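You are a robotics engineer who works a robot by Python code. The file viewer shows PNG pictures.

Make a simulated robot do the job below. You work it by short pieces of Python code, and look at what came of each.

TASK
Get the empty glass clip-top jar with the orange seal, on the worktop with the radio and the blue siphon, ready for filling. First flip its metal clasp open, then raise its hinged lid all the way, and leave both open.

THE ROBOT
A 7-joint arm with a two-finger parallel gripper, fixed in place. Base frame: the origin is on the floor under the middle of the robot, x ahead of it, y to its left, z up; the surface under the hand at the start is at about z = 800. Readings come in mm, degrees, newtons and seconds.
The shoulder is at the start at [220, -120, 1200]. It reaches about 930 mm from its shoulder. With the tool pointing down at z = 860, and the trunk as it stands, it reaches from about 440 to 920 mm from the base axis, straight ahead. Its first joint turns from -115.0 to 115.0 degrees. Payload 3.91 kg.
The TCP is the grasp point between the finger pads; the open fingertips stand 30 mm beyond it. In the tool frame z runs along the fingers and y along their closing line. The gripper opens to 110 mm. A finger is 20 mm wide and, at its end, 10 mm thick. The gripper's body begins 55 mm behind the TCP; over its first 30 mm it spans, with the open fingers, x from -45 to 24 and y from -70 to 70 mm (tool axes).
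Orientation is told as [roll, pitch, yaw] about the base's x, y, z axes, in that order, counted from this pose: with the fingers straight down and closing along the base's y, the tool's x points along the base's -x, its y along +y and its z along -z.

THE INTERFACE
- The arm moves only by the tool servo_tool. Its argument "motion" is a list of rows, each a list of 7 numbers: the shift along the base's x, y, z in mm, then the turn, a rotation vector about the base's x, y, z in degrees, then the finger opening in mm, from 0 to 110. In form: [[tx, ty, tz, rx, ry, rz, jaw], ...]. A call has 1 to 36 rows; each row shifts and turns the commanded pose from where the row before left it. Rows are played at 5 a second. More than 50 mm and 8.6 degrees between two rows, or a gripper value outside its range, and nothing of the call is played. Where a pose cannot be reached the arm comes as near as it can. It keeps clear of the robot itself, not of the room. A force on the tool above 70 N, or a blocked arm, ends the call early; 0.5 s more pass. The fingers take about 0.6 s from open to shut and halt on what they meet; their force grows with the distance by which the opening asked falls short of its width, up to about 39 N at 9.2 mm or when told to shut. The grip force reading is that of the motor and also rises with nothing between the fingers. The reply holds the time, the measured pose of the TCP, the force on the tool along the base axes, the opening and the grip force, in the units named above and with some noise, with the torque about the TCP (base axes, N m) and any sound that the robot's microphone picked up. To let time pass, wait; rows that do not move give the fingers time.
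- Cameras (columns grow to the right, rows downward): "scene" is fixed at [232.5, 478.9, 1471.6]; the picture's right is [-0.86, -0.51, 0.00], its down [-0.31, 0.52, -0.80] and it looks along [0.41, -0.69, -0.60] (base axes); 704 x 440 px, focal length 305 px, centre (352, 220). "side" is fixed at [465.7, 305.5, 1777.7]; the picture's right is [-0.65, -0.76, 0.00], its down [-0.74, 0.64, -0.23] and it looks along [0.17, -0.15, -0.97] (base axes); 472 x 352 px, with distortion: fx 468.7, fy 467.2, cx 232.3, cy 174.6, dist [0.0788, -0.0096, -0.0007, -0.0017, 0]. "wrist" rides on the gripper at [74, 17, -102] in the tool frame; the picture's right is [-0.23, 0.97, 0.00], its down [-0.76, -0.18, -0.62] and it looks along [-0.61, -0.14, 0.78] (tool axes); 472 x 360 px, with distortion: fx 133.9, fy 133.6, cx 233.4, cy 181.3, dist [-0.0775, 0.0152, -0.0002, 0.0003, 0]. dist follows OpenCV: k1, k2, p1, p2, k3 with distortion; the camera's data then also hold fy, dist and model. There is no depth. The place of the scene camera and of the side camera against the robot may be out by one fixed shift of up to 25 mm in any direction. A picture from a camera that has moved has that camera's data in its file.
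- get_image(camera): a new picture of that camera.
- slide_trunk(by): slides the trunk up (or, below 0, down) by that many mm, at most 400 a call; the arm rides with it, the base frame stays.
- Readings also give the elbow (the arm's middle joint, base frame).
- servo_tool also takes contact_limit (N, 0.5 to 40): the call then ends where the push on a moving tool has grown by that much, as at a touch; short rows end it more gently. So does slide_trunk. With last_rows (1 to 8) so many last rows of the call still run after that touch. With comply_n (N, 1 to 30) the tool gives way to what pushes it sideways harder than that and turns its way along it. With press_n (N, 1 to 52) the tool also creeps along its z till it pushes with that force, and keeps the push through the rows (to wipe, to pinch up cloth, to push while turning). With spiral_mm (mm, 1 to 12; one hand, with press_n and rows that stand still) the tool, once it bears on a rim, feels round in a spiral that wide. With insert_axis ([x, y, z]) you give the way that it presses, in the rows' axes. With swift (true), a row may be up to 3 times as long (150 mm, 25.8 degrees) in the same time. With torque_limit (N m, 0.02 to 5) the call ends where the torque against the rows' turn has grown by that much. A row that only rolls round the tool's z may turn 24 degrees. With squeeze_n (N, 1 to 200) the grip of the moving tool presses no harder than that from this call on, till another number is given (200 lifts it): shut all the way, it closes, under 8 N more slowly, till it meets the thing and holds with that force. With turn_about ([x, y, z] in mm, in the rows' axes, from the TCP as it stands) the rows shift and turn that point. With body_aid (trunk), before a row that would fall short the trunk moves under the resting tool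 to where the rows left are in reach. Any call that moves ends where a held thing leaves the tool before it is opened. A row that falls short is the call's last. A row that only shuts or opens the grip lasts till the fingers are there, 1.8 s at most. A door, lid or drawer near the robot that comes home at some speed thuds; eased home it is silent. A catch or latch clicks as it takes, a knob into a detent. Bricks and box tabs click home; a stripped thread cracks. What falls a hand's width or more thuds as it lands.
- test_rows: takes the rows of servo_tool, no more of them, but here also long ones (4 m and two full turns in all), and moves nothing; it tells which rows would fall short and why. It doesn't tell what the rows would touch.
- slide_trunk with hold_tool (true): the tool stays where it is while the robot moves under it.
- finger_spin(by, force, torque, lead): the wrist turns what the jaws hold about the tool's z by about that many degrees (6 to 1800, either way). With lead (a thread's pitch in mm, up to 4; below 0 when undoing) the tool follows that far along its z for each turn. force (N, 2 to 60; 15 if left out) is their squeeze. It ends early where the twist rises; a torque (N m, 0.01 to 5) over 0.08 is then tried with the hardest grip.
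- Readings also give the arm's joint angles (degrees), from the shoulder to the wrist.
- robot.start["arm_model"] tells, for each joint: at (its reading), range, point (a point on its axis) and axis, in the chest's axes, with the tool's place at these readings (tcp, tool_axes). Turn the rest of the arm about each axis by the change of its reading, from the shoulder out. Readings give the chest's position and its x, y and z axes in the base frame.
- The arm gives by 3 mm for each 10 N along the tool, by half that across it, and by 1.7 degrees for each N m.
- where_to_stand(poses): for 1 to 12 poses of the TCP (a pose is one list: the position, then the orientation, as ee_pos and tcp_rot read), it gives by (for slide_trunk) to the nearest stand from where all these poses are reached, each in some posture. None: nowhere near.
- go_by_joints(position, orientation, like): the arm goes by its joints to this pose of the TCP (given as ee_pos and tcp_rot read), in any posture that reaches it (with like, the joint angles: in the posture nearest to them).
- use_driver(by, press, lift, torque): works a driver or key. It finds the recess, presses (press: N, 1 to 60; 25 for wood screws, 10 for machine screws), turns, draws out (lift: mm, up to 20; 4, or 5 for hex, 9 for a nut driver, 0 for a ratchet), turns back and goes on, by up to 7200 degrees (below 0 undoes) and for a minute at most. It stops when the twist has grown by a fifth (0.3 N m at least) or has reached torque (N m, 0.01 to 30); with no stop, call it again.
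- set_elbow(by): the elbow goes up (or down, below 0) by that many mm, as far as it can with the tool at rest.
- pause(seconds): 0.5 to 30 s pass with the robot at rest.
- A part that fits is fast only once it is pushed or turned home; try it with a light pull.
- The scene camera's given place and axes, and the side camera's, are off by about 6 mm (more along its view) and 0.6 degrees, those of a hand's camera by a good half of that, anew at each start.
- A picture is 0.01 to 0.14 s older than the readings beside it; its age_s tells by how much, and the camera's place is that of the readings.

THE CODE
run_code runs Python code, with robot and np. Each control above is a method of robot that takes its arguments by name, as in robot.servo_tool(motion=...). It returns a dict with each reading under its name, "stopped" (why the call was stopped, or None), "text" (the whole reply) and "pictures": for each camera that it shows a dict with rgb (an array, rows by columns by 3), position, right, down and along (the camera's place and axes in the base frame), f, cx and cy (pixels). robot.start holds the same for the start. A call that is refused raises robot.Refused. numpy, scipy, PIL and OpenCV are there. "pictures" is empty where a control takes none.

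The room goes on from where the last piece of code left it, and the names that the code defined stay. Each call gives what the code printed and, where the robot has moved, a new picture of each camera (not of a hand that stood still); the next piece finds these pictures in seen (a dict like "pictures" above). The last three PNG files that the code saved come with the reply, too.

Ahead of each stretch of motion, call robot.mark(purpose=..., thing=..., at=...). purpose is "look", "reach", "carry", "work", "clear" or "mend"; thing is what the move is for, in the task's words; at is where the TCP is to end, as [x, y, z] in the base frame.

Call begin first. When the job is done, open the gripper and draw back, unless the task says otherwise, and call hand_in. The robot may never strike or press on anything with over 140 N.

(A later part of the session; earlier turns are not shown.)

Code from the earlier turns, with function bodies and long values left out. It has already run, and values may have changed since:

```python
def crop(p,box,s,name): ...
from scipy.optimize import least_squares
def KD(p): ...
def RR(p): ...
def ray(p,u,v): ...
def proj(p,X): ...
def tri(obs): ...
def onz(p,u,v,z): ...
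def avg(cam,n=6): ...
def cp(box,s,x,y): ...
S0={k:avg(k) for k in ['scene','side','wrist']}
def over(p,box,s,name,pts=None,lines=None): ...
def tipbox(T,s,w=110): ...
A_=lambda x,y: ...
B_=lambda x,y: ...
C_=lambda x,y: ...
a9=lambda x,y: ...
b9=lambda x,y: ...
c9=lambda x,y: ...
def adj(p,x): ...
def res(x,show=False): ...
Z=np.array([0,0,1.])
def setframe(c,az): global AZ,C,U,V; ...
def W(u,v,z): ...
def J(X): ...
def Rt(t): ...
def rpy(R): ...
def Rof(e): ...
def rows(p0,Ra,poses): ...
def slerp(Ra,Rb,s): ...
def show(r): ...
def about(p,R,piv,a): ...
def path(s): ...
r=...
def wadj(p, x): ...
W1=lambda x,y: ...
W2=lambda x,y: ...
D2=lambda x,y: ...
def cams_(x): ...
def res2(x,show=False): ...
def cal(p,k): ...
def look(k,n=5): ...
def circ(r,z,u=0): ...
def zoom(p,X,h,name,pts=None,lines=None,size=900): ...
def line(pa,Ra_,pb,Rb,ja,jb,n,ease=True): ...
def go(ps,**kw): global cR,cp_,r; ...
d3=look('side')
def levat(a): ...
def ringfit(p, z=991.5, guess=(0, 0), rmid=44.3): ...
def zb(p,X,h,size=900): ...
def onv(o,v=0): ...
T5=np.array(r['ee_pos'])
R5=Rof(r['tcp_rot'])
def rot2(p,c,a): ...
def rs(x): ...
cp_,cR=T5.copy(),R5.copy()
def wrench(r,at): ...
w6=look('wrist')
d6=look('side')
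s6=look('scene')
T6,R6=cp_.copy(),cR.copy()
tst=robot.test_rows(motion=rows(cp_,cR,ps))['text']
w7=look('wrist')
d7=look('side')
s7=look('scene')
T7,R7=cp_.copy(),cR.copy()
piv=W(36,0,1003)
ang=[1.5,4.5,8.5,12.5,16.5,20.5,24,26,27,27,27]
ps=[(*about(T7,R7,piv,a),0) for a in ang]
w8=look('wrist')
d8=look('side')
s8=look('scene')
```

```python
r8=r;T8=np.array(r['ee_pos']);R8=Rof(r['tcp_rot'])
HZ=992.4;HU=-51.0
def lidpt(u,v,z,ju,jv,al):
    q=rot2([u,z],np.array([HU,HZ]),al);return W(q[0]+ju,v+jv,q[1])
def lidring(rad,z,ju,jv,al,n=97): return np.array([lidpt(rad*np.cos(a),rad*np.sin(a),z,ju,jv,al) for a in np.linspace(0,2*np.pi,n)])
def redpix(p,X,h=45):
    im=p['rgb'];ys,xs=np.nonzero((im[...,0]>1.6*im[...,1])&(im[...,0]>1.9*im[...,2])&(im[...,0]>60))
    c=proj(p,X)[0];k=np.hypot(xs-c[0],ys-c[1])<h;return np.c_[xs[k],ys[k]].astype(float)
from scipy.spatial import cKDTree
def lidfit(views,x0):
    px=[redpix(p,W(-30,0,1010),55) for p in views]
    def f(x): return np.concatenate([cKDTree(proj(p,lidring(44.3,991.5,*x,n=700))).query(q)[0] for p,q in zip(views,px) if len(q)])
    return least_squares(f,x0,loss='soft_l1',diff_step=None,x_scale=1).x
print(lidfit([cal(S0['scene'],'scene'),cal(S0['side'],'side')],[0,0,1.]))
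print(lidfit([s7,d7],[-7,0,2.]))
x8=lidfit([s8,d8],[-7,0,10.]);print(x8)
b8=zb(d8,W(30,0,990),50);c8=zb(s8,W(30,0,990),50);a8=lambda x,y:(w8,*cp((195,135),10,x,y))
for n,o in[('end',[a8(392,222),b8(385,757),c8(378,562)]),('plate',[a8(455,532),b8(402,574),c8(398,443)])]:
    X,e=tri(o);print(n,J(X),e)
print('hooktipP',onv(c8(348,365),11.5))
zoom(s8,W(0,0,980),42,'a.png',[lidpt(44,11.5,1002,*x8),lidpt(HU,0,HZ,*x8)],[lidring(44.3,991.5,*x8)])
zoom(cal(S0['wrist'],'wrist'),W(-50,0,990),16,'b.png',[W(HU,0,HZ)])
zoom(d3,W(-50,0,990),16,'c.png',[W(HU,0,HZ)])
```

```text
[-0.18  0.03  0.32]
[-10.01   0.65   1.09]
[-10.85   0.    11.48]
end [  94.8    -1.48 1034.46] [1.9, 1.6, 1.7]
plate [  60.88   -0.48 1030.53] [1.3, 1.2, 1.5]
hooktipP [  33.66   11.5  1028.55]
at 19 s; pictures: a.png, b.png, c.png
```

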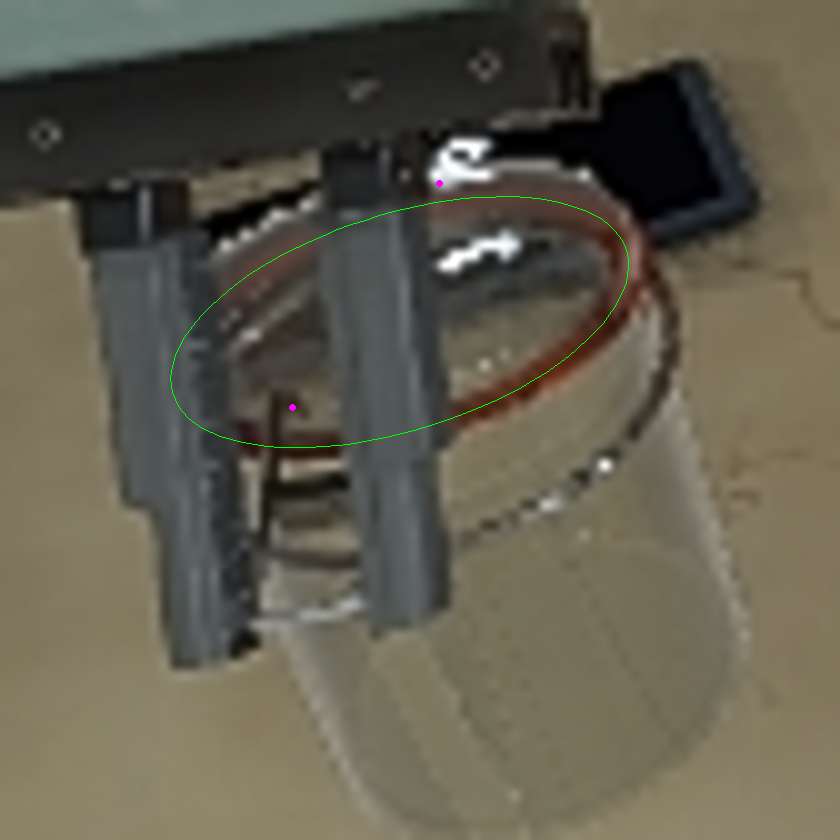

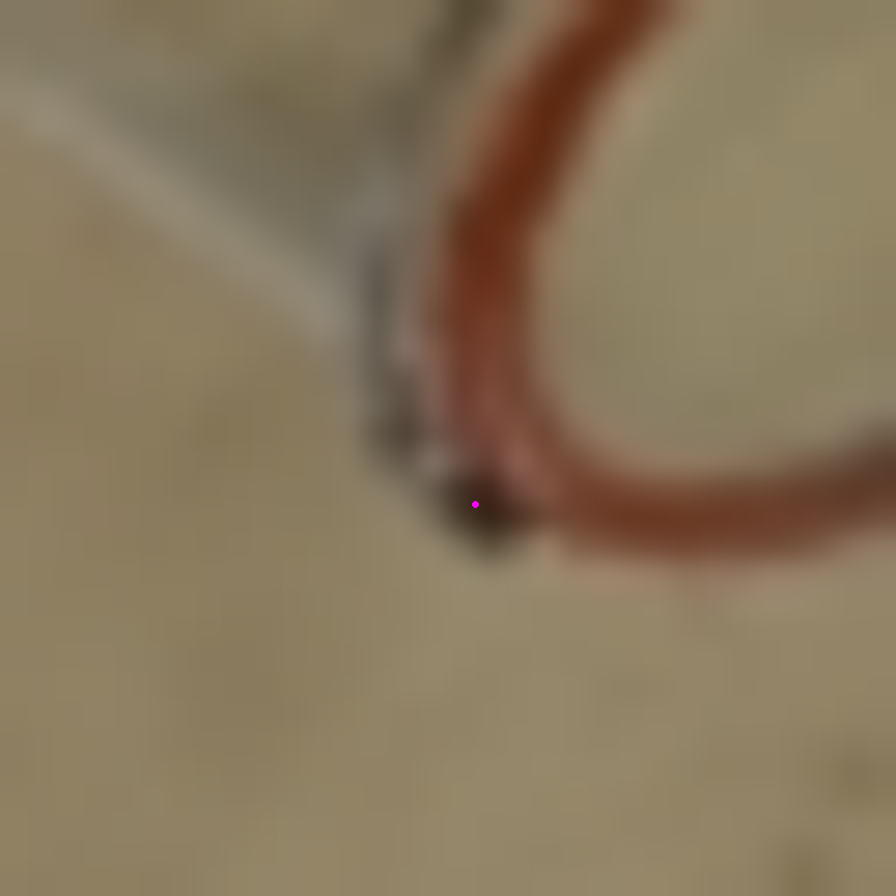

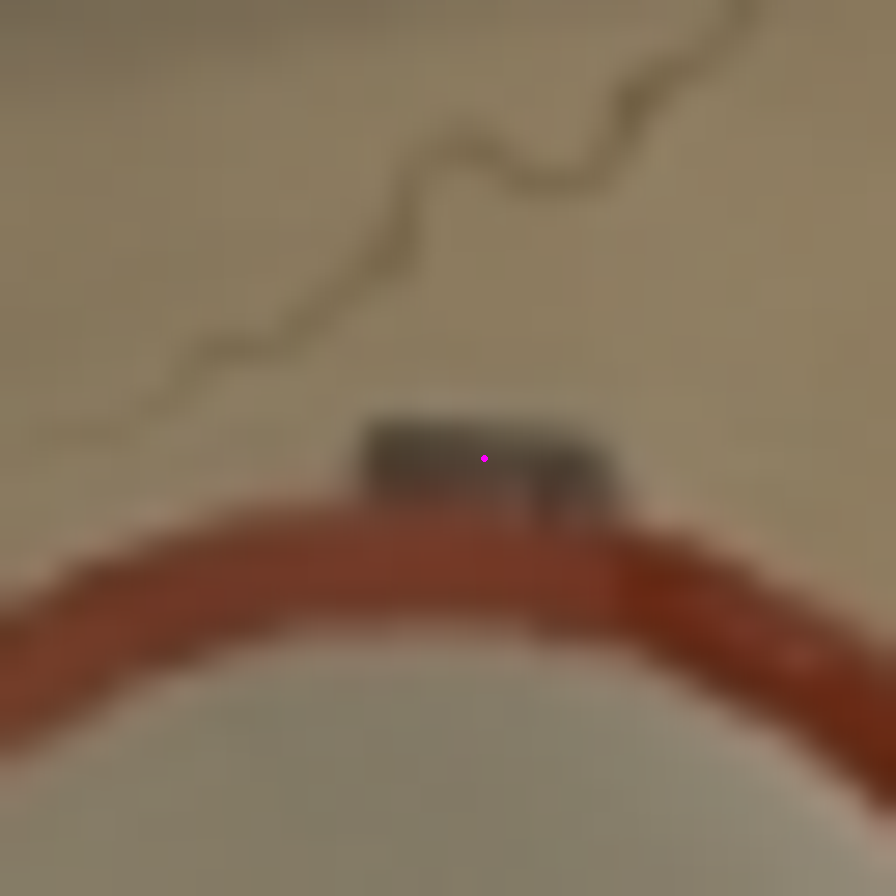

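```python
hinge=W(HU-10.6,0,HZ)
cp_,cR=T8.copy(),R8.copy()
down=[(*about(T8,R8,hinge,-a),0) for a in [1.5,4.5,7.5,9.8,11]]
pD,RD=down[-1][:2]
endD=rot2([94.8,1034.5],np.array([HU-10.6,HZ]),-11);print(endD, J(pD+30*RD[:,2]))
Lp=W(endD[0]-10,0,endD[1])
t1=15;R1=Rt(t1);g1=Lp-20*R1[:,2]
offD=RD.T@(pD-Lp);off1=R1.T@(g1-Lp);print(offD,off1)
def swing(n=16):
    out=[]
    w=np.r_[0.35,0.7,np.ones(n-4),0.7,0.35];cs=np.cumsum(w)/w.sum()
    for e in cs:
        R=slerp(RD,R1,e);out.append((Lp+R@(offD+(off1-offD)*e),R,34))
    return out
sw=swing()
up=[(*about(g1,R1,hinge,a),0) for a in range(15,151,15)]
print(robot.test_rows(motion=rows(cp_,cR,down+sw+up))['text'])
print([round(float(np.linalg.norm(x[3:6])),1) for x in rows(cp_,cR,down+sw)])
```

```text
[  99.96 1003.88] [ 97.3   -0.68 992.8 ]
[  0.52  -0.72 -16.72] [  0.  -0. -20.]
would fall short: row 30, 31 (row 30: the arm is stretched; short by 25.0 mm and 9.0 degrees; no clear posture reaches the last pose from here; with body_aid the robot looks for a place from which the rows are in reach)
[1.5, 3.0, 3.0, 2.3, 1.2, 2.6, 5.3, 7.5, 7.5, 7.5, 7.5, 7.5, 7.5, 7.5, 7.5, 7.5, 7.5, 7.5, 7.5, 5.3, 2.6]
at 19 s; pictures: scene, wrist, side
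```

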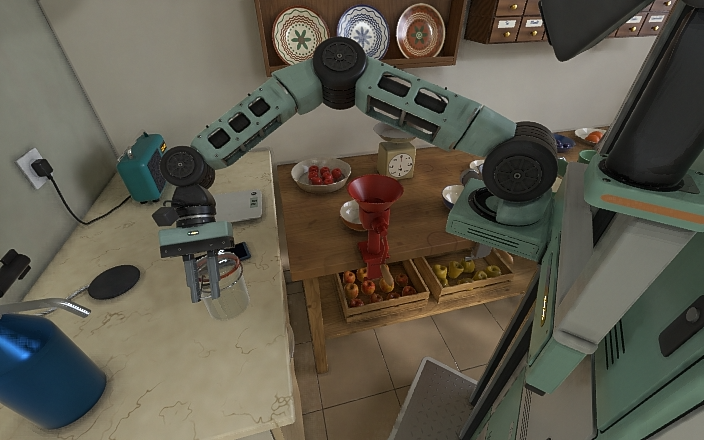

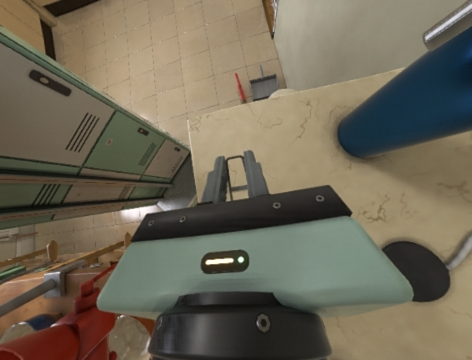

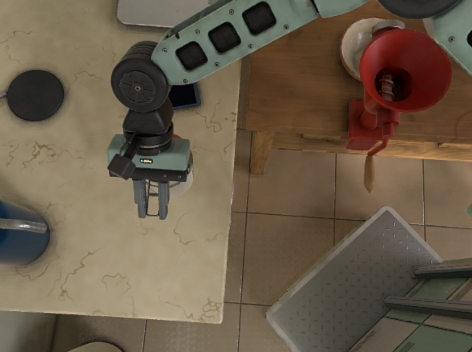

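```python
for t1 in (8,3,0):
    R1=Rt(t1);g1=Lp-20*R1[:,2];off1=R1.T@(g1-Lp)
    sw=swing(18)
    angs=[30,60,90,105,115,120,125,130,135,140,145]
    up=[(*about(g1,R1,hinge,a),0) for a in angs]
    print(t1,robot.test_rows(motion=rows(cp_,cR,down+sw+up))['text'],len(down+sw))
```

```text
8 would fall short: row 32, 33, 34 (row 32: the arm is stretched; short by 11.0 mm and 3.0 degrees; no clear posture reaches the last pose from here; it does with the tool turned by [10.0, -10.0, -27.0] degrees about the base axes; with body_aid the robot looks for a place from which the rows are in reach) 23
3 would fall short: row 33, 34 (row 33: joint 6 at its end (1 is at the shoulder); short by 15.0 mm and 5.0 degrees; no clear posture reaches the last pose from here; it does with the tool turned by [11.0, -11.0, -25.0] degrees about the base axes; with body_aid the robot looks for a place from which the rows are in reach) 23
0 would fall short: row 33, 34 (row 33: the arm is stretched; short by 9.0 mm and 3.0 degrees; no clear posture reaches the last pose from here; it does with the tool turned by [12.0, -12.0, -25.0] degrees about the base axes; with body_aid the robot looks for a place from which the rows are in reach) 23
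at 19 s; pictures: scene, wrist, side
```

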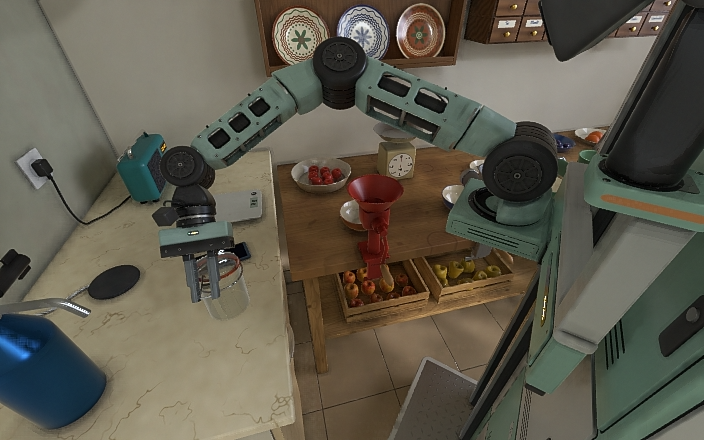

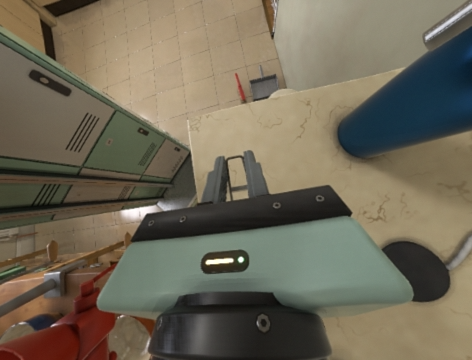

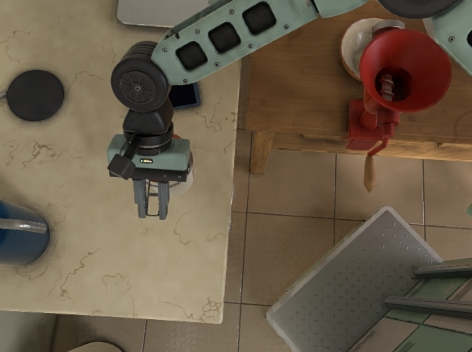

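```python
robot.mark(purpose='work',thing='metal clasp of the clip-top jar',at=[float(x) for x in pD])
go(down+[(pD,RD,0),(pD,RD,34),(pD,RD,34)]);print(r['text'])
w9=look('wrist');d9=look('side');s9=look('scene')
x9=lidfit([s9,d9],[-10,0,2.]);print(x9)
over(w9,(195,135,285,225),10,'a.png',[W(endD[0],0,endD[1])])
zoom(d9,W(30,0,990),50,'b.png',[W(endD[0],0,endD[1])],[lidring(44.3,991.5,*x9)])
zoom(s9,W(30,0,990),50,'c.png',[W(endD[0],0,endD[1])],[lidring(44.3,991.5,*x9)])
```

```text
stop None | tcp [  80.48   -0.5  1019.1 ] tip [ 96.2   -0.52 993.55] t 121.6 F(u,v,z) [-0.14  0.14  0.4 ] Tq [-0.   -0.01 -0.01] grip 34.3 0.0
    heard: thud
clock: 21.2
ee_pos: [629.5, 317.7, 1019.1]
tcp_rot: [-0.1, 31.6, -45.1]
ft_force: [0.2, 0.0, 0.4]
mean force: [-0.3, 0.11, 0.06]
torque: [-0.01, -0.01, -0.01]
grip_width: 34.3
grip_force: 0.0
joint angles: [-9.3, 65.2, 50.4, 78.9, -16.5, 52.9, 93.8]
elbow: [567.6, -32.9, 1340.4]
joints allow a turn about the tool's z of: [120.0, -290.0]
trunk travel left (down, up): [-775.0, 215.0]
chest position: [221.0, -0.0, 1200.5]
chest axes: [[1.0, 0.0, -0.0011], [0.0, 1.0, 0.0001], [0.0011, -0.0001, 1.0]]
heard: thud
[-8.21 -1.54  1.69]
at 21 s; pictures: scene, wrist, side, a.png, b.png, c.png
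```

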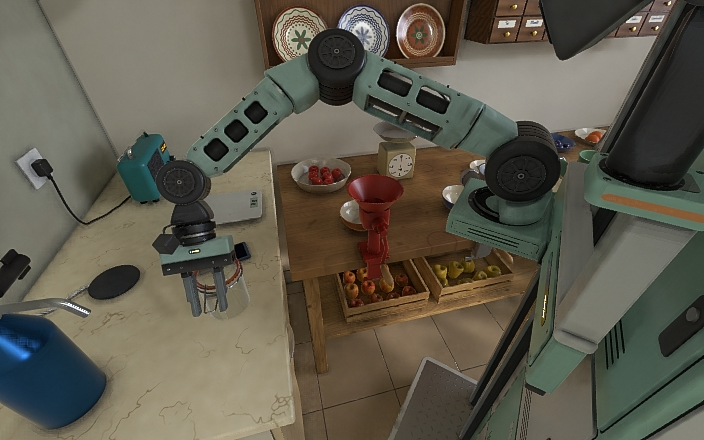

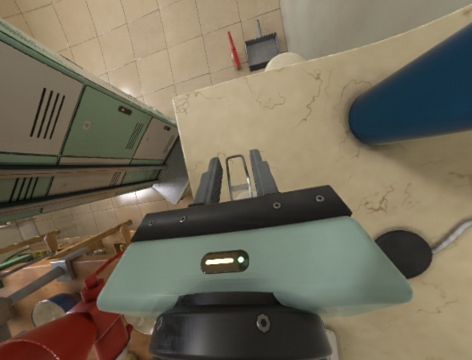

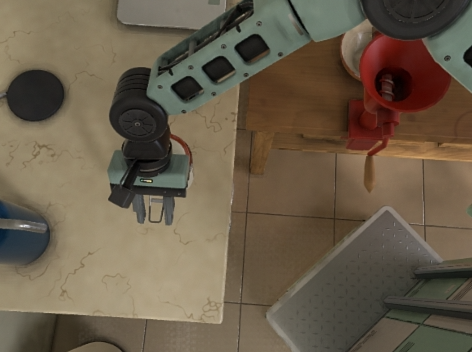

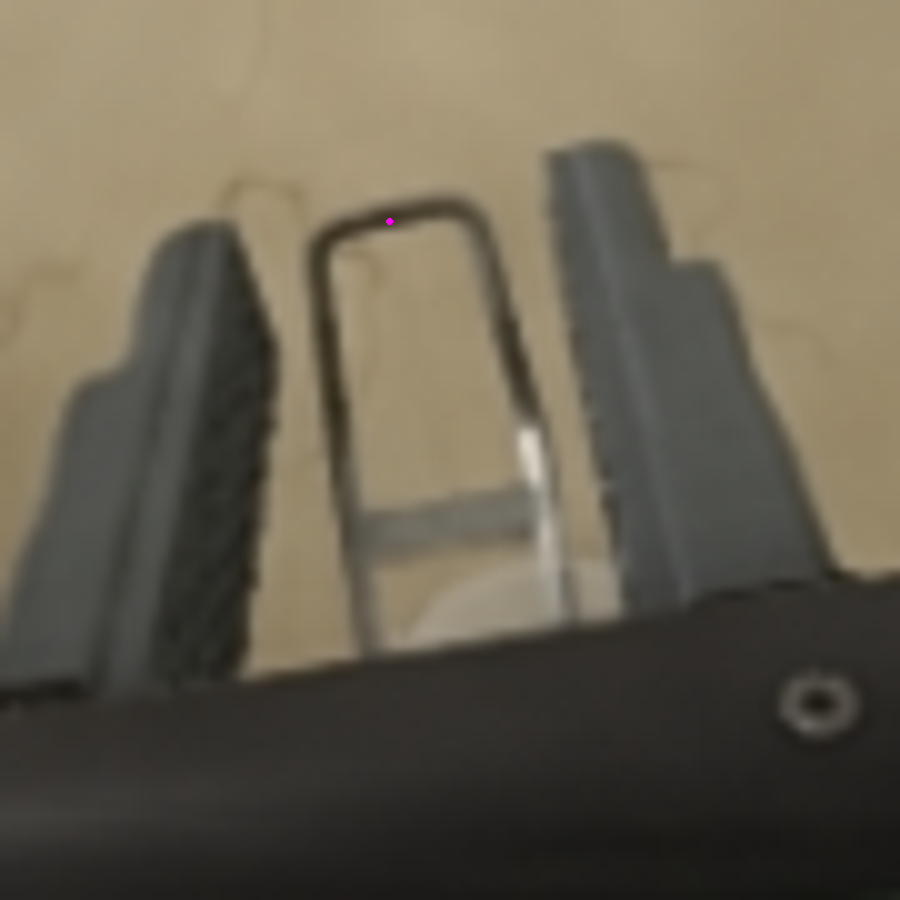

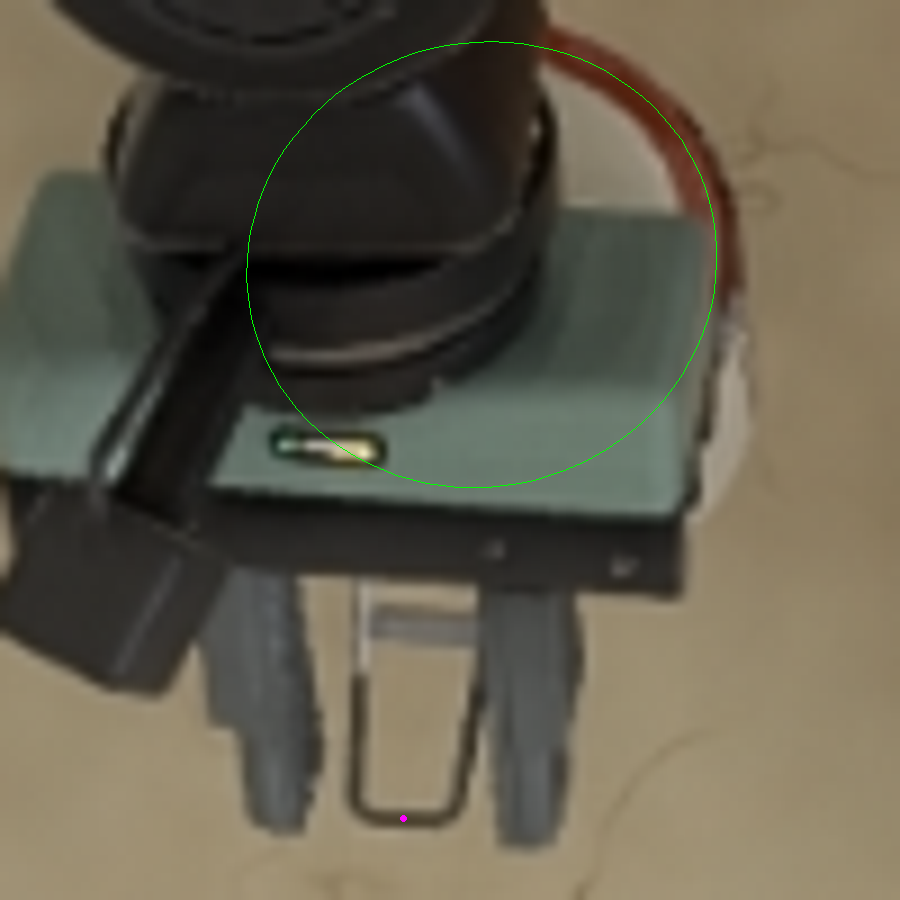

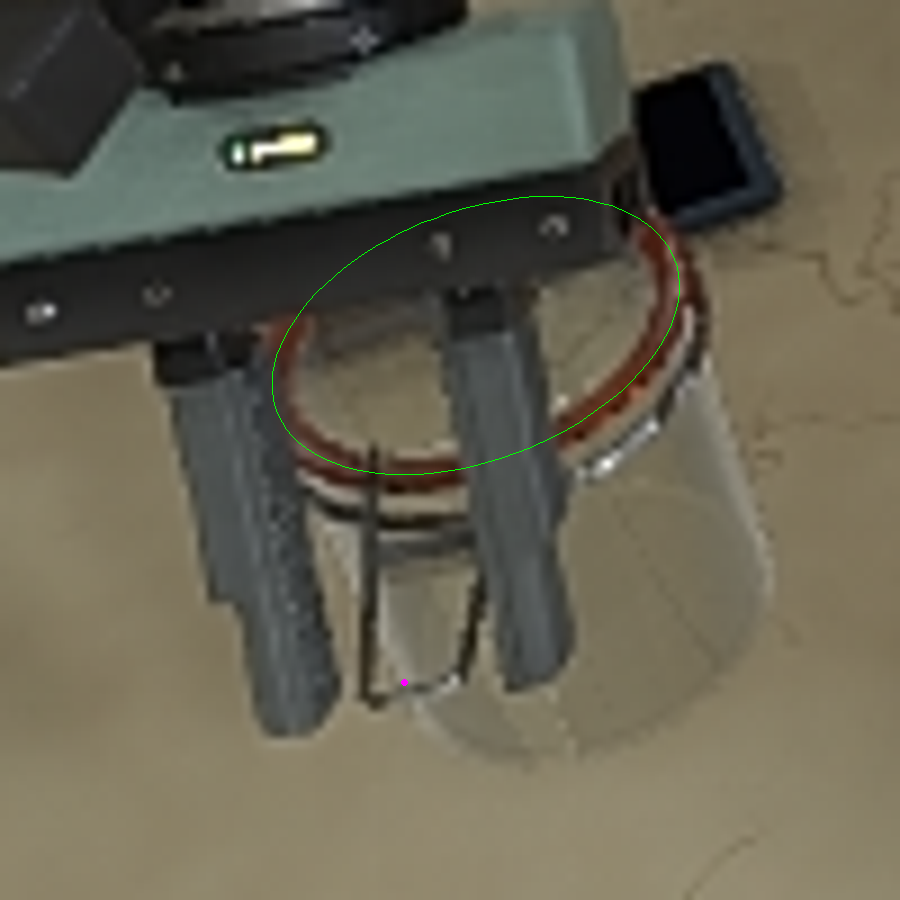

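```python
t1=4;R1=Rt(t1);Lp=W(90.3,-0.3,1003);g1=Lp-19*R1[:,2]
cp_,cR=np.array(r['ee_pos']),Rof(r['tcp_rot']);RD=cR.copy()
offD=RD.T@(cp_-Lp);off1=R1.T@(g1-Lp)
sw=swing(18)
robot.mark(purpose='reach',thing='hinged lid of the clip-top jar, by its open clasp',at=[float(x) for x in g1])
go(sw);print(r['text'],J(g1))
w10=look('wrist');d10=look('side');s10=look('scene')
x10=ringfit(d10,guess=(-9,0));print(x10)
over(w10,(185,125,295,235),8,'a.png',[W(endD[0],0,endD[1])])
zoom(d10,W(30,0,990),56,'b.png',[W(endD[0],0,endD[1]),W(HU+x10[0],x10[1],HZ)])
zoom(s10,W(30,0,990),50,'c.png',[W(endD[0],0,endD[1])])
```

```text
stop None | tcp [ 111.73    1.06 1004.3 ] tip [  81.81    1.16 1002.16] t 4.1 F(u,v,z) [-0.42  0.57  1.7 ] Tq [-0.02 -0.02  0.03] grip 34.3 0.0
clock: 25.2
ee_pos: [608.5, 340.9, 1004.3]
tcp_rot: [0.6, -85.9, -45.4]
ft_force: [0.7, 0.1, 1.7]
torque: [0.0, -0.03, 0.03]
grip_width: 34.3
grip_force: 0.0
joint angles: [-71.1, 80.3, -6.7, 54.1, -64.9, 100.2, 136.1]
elbow: [348.3, 238.8, 1225.6]
joints allow a turn about the tool's z of: [40.0, -310.0]
trunk travel left (down, up): [-775.0, 215.0]
chest position: [221.0, 0.9, 1200.5]
chest axes: [[1.0, 0.0, -0.0008], [0.0, 1.0, -0.0004], [0.0008, 0.0004, 1.0]] [ 109.25   -0.3  1004.33]
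[-9.77  0.66 44.19]
at 25 s; pictures: scene, wrist, side, a.png, b.png, c.png
```

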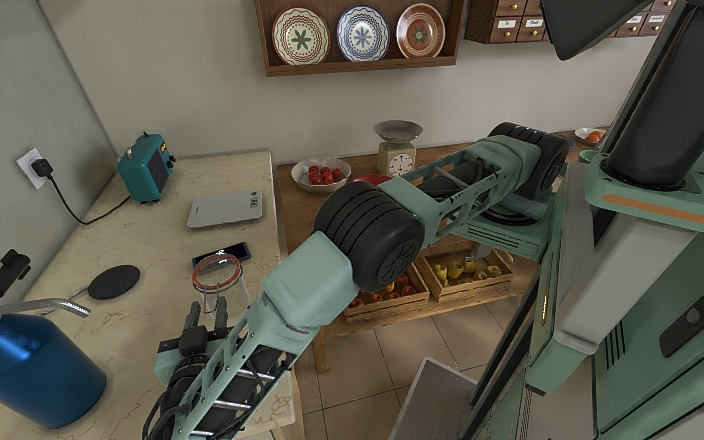

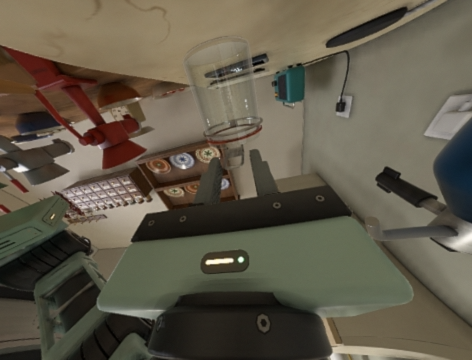

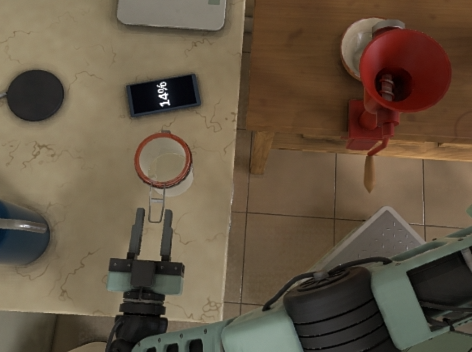

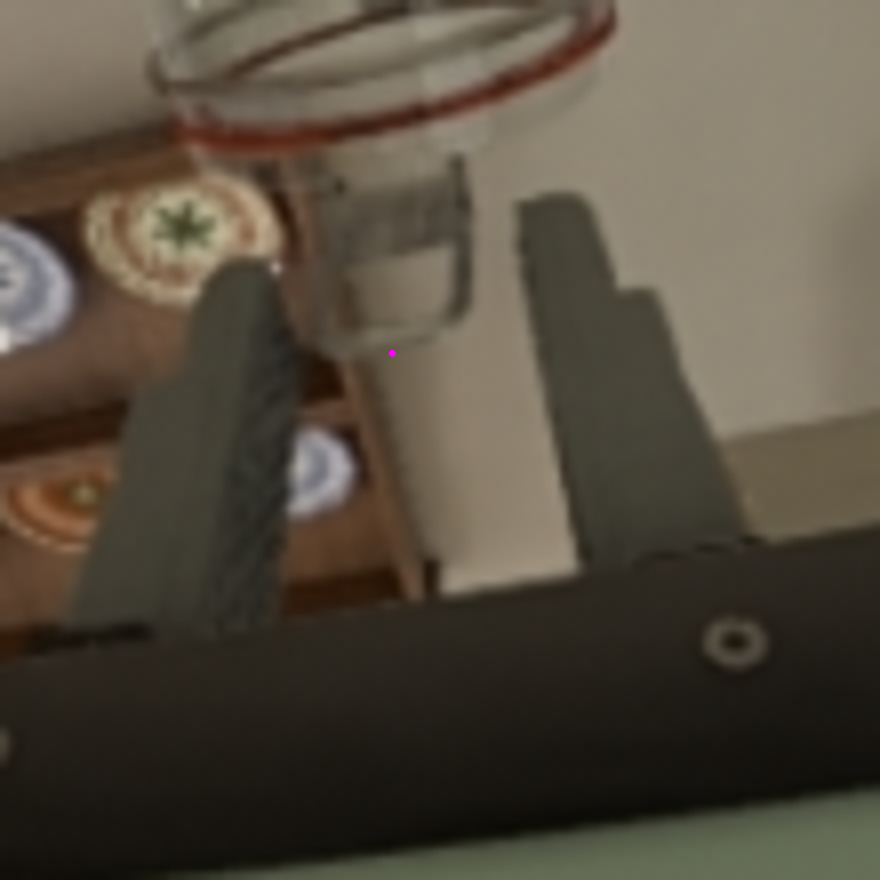

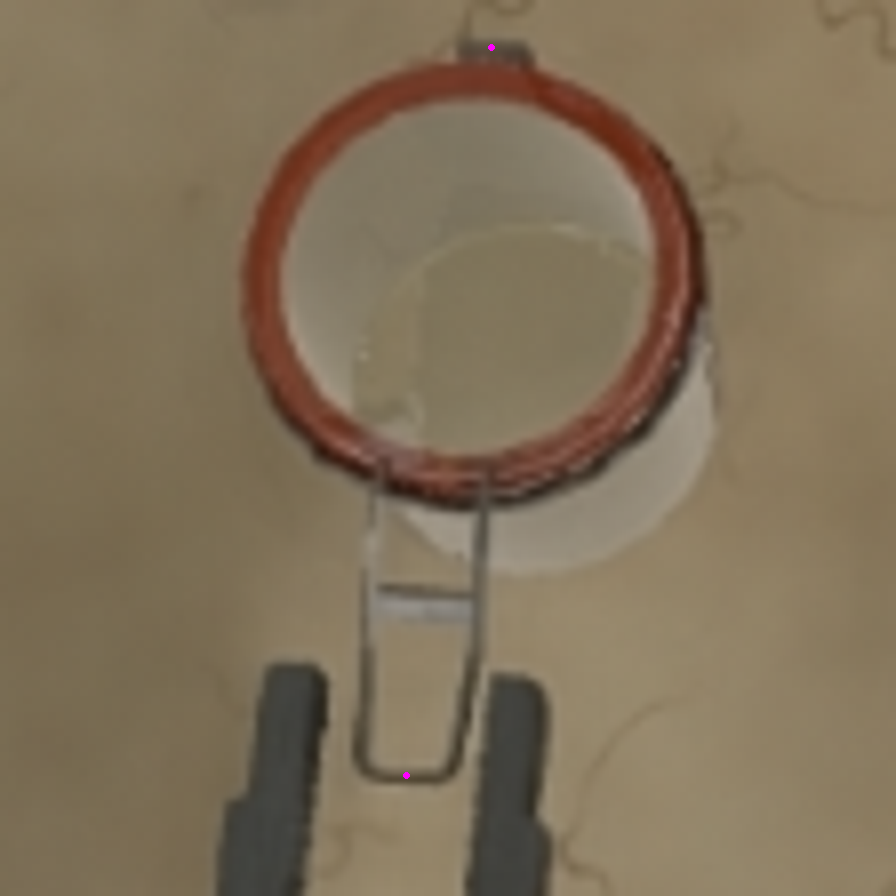

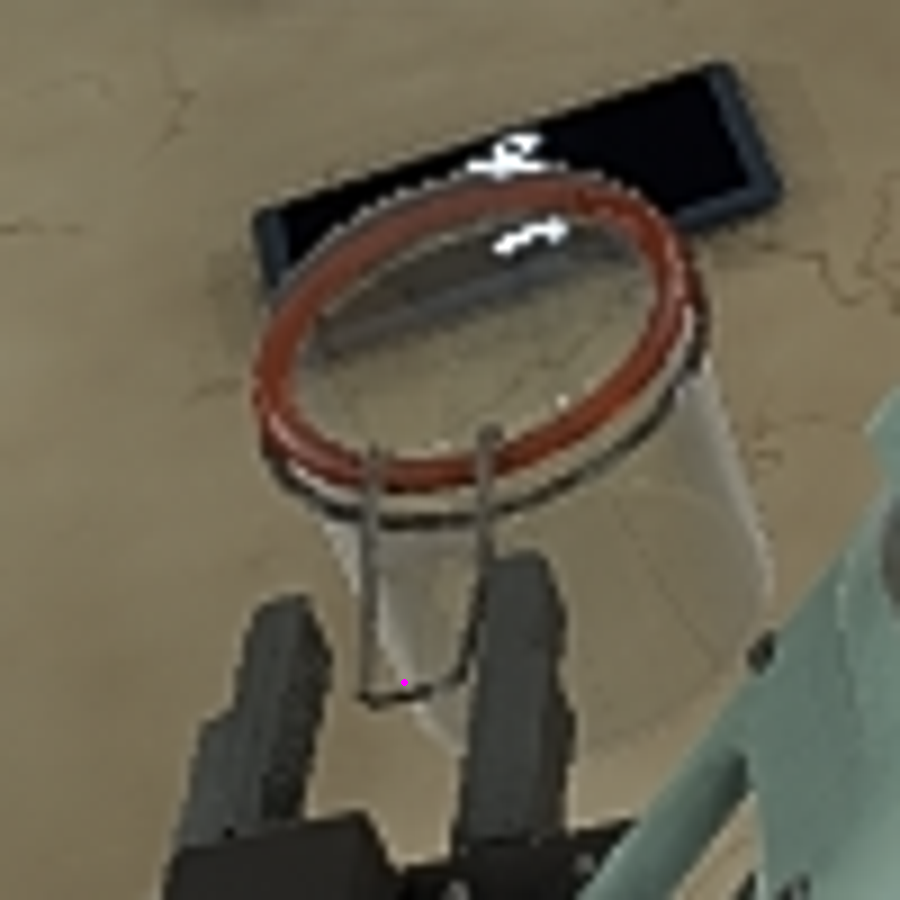

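```python
cp_,cR=np.array(r['ee_pos']),Rof(r['tcp_rot'])
hinge=W(-60.4,0,HZ)
q=cp_-0.7*V-1.0*U
robot.mark(purpose='work',thing='hinged lid of the clip-top jar',at=[float(x) for x in about(q,cR,hinge,110)[0]])
go([(q,cR,28),(q,cR,0),(q,cR,0)],squeeze_n=22)
if 17<r['grip_width']<25:
    cp_,cR=np.array(r['ee_pos']),Rof(r['tcp_rot']);gp,gR=cp_.copy(),cR.copy()
    ang=[1,3.5,7.5,12.5,18,23.5,29,34.5,40,44.5,48,50,50]
    go([(*about(gp,gR,hinge,a),0) for a in ang]);print(r['text'],wrench(r,hinge))
w11=look('wrist');d11=look('side');s11=look('scene')
x11=lidfit([s11,d11],[-9,0,50.]);print(x11)
jarL=lambda ju,jv:[[p+jv*V for p in circ(48,983,ju)],[p+jv*V for p in circ(45,883,ju)]]
zoom(w11,W(-10,0,990),70,'a.png',None,[lidring(44.3,991.5,*x11)]+jarL(-9.4,0))
zoom(d11,W(-10,0,1010),56,'b.png',None,[lidring(44.3,991.5,*x11)]+jarL(-9.4,0))
zoom(s11,W(-10,0,1000),56,'c.png',None,[lidring(44.3,991.5,*x11)]+jarL(-9.4,0))
```

```text
stop None | tcp [ 109.76    0.63 1003.9 ] tip [  79.83    0.74 1001.81] t 4.0 F(u,v,z) [-0.21  0.49 -0.3 ] Tq [-0.01  0.04 -0.02] grip 21.2 19.0
stop None | tcp [  39.61   -0.78 1132.1 ] tip [  21.85   -0.7  1107.92] t 53.7 F(u,v,z) [-0.35 -0.21 -1.7 ] Tq [ 0.11  0.04 -0.04] grip 21.2 19.3
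clock: 29.6
ee_pos: [658.2, 288.6, 1132.1]
tcp_rot: [0.1, -36.3, -44.9]
ft_force: [0.1, -0.4, -1.7]
torque: [-0.05, 0.1, -0.04]
grip_width: 21.2
grip_force: 19.3
joint angles: [-48.0, 45.5, 11.2, 76.6, -45.8, 73.5, 120.9]
elbow: [415.6, 105.1, 1440.6]
joints allow a turn about the tool's z of: [110.0, -300.0]
trunk travel left (down, up): [-775.0, 215.0]
chest position: [220.7, 0.9, 1200.3]
chest axes: [[1.0, -0.0001, -0.001], [0.0001, 1.0, -0.0002], [0.001, 0.0002, 1.0]] (array([-0.35, -0.21, -1.7 ]), -0.085)
[-8.23 -1.18 51.97]
at 30 s; pictures: scene, wrist, side, a.png, b.png, c.png
```

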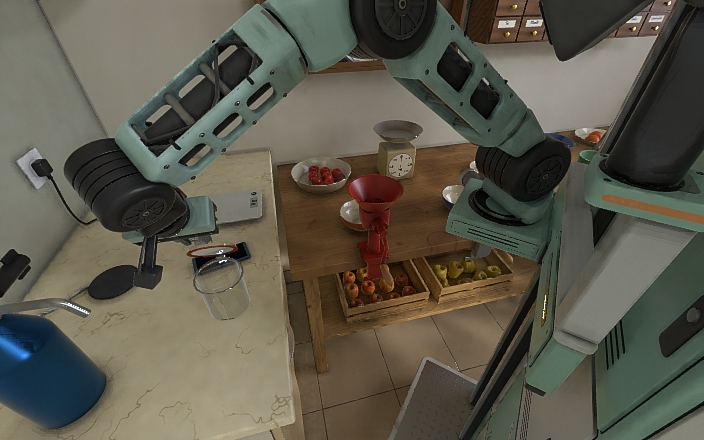

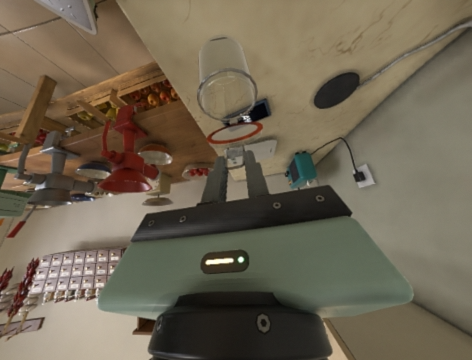

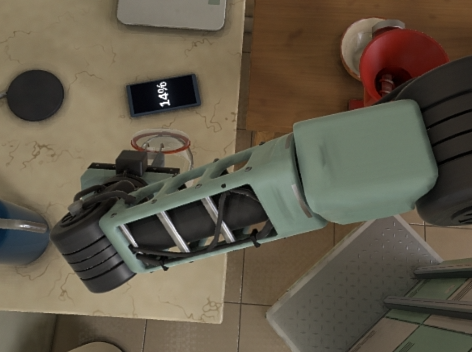

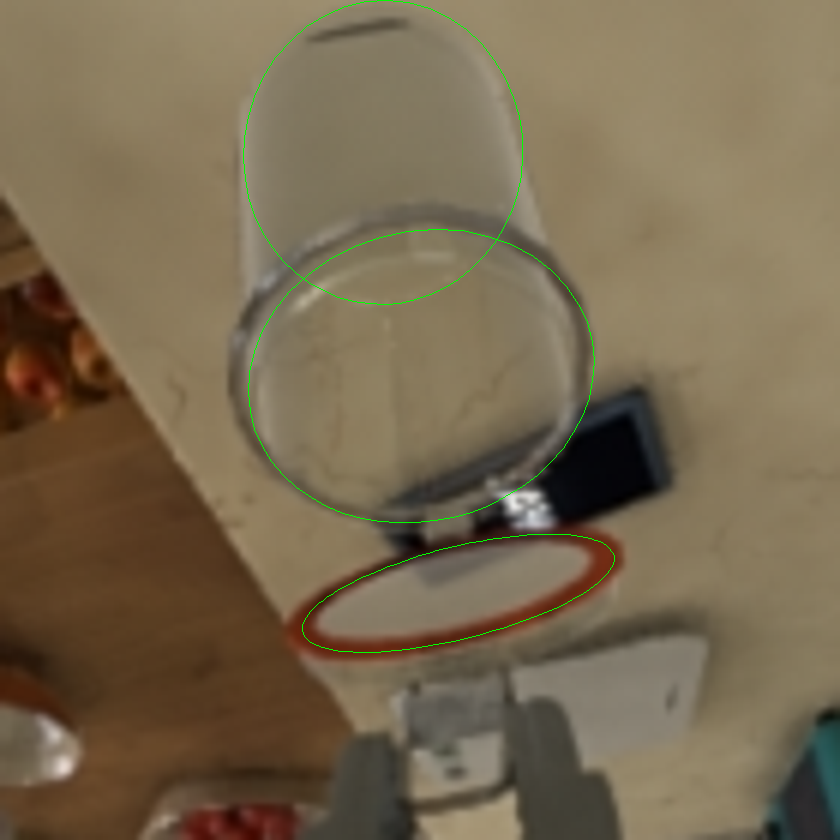

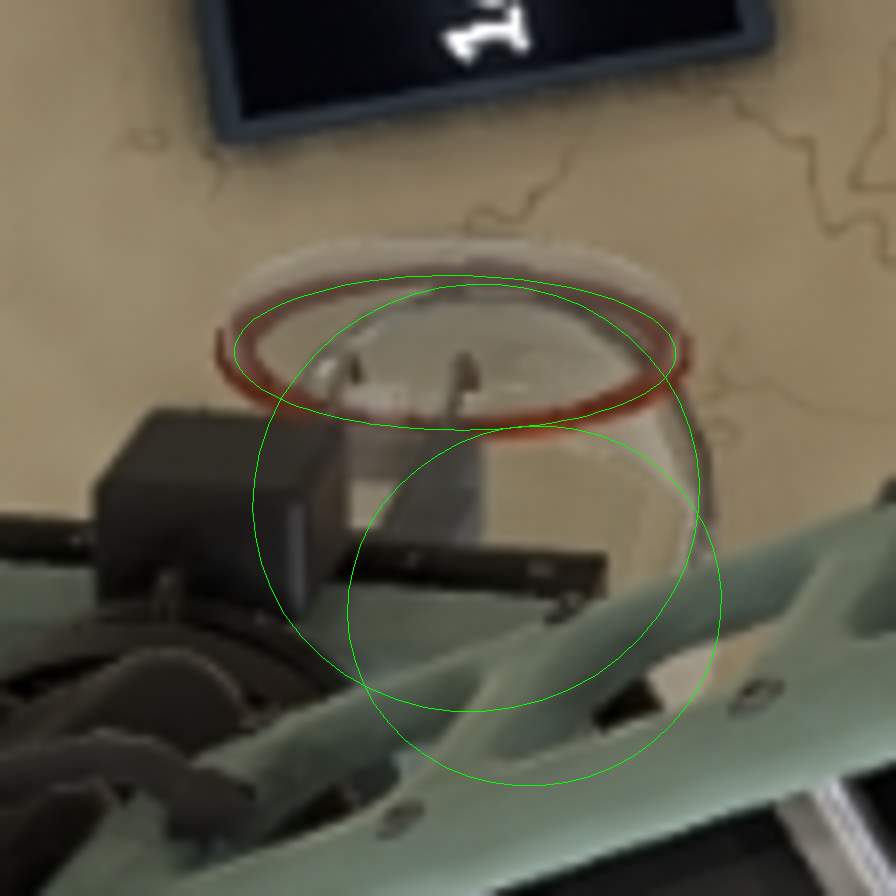

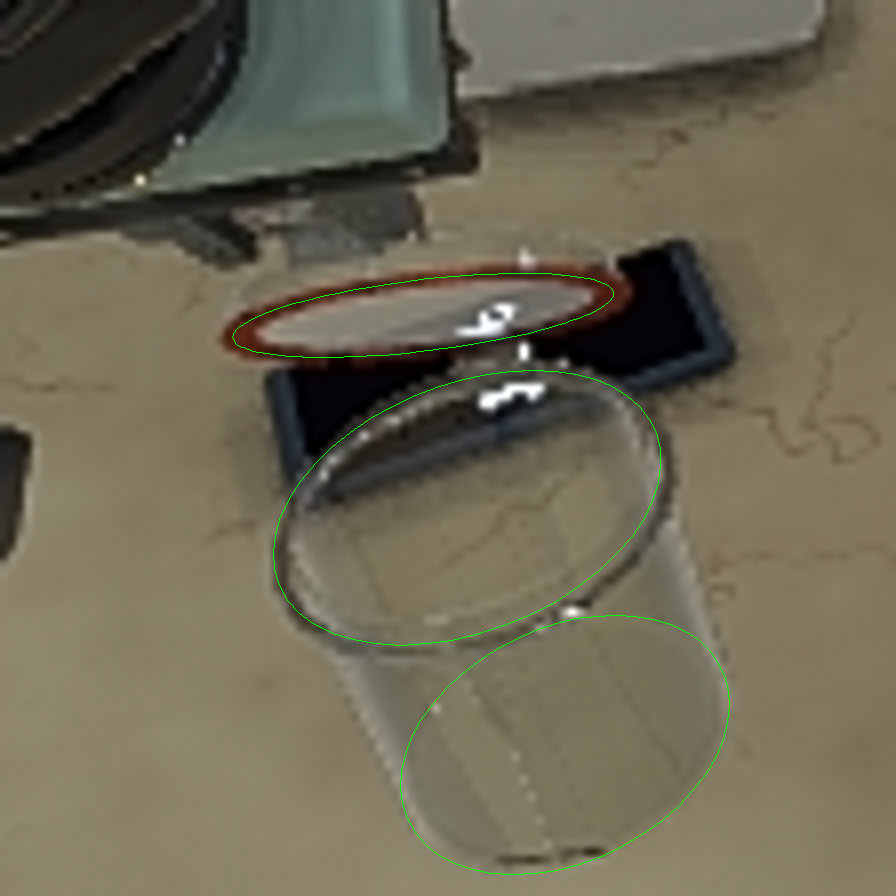

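```python
cp_,cR=np.array(r['ee_pos']),Rof(r['tcp_rot']);T11,R11=cp_.copy(),cR.copy()
hinge=W(-58.8,0,HZ)
ang=[1,3.5,7.5,12.5,18,23.5,29,33.5,37,39,40,40,40]
go([(about(T11,R11,hinge,a)[0]-Z*0.9*min(1,a/8),about(T11,R11,hinge,a)[1],0) for a in ang]);print(r['text'],wrench(r,hinge))
def report(al,ju=-9):
    w=look('wrist');d=look('side');s_=look('scene')
    px=[(p,redpix(p,lidpt(0,0,991.5,ju,0,al),42)) for p in(w,d,s_)]
    f=lambda x:np.concatenate([cKDTree(proj(p,lidring(44.3,991.5,*x,n=700))).query(q)[0] for p,q in px if len(q)])
    x=least_squares(f,[ju,0,al],loss='soft_l1').x;print('jar u,v, lid angle',x)
    L=[lidring(44.3,991.5,*x),[p+x[1]*V for p in circ(49,981,x[0])],[p+x[1]*V for p in circ(45,883,x[0])]]
    zoom(w,W(-30,0,1000),64,'a.png',None,L);zoom(d,W(-40,0,1010),56,'b.png',None,L);zoom(s_,W(-30,0,1010),64,'c.png',None,L)
    return w,d,s_,x
v12=report(92)
```

```text
stop None | tcp [ -73.31   -1.27 1159.9 ] tip [ -71.27   -1.12 1129.97] t 93.9 F(u,v,z) [ 0.07 -0.21  0.9 ] Tq [ 0.05 -0.01  0.  ] grip 21.2 19.4
clock: 32.5
ee_pos: [737.7, 208.4, 1159.9]
tcp_rot: [0.3, 3.9, -44.9]
ft_force: [-0.2, -0.1, 0.9]
mean force: [0.13, -0.05, 1.01]
torque: [-0.04, 0.03, 0.0]
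grip_width: 21.2
grip_force: 19.4
joint angles: [-15.4, 45.3, 29.3, 69.2, -17.5, 70.4, 88.0]
elbow: [500.8, -25.1, 1443.7]
joints allow a turn about the tool's z of: [110.0, -280.0]
trunk travel left (down, up): [-775.0, 215.0]
chest position: [220.3, 1.1, 1199.8]
chest axes: [[1.0, -0.0001, -0.0011], [0.0001, 1.0, 0.0001], [0.0011, -0.0001, 1.0]] (array([-0.13,  0.06,  1.01]), -0.0)
jar u,v, lid angle [-7.78 -1.16 91.53]
at 33 s; pictures: scene, wrist, side, a.png, b.png, c.png
```

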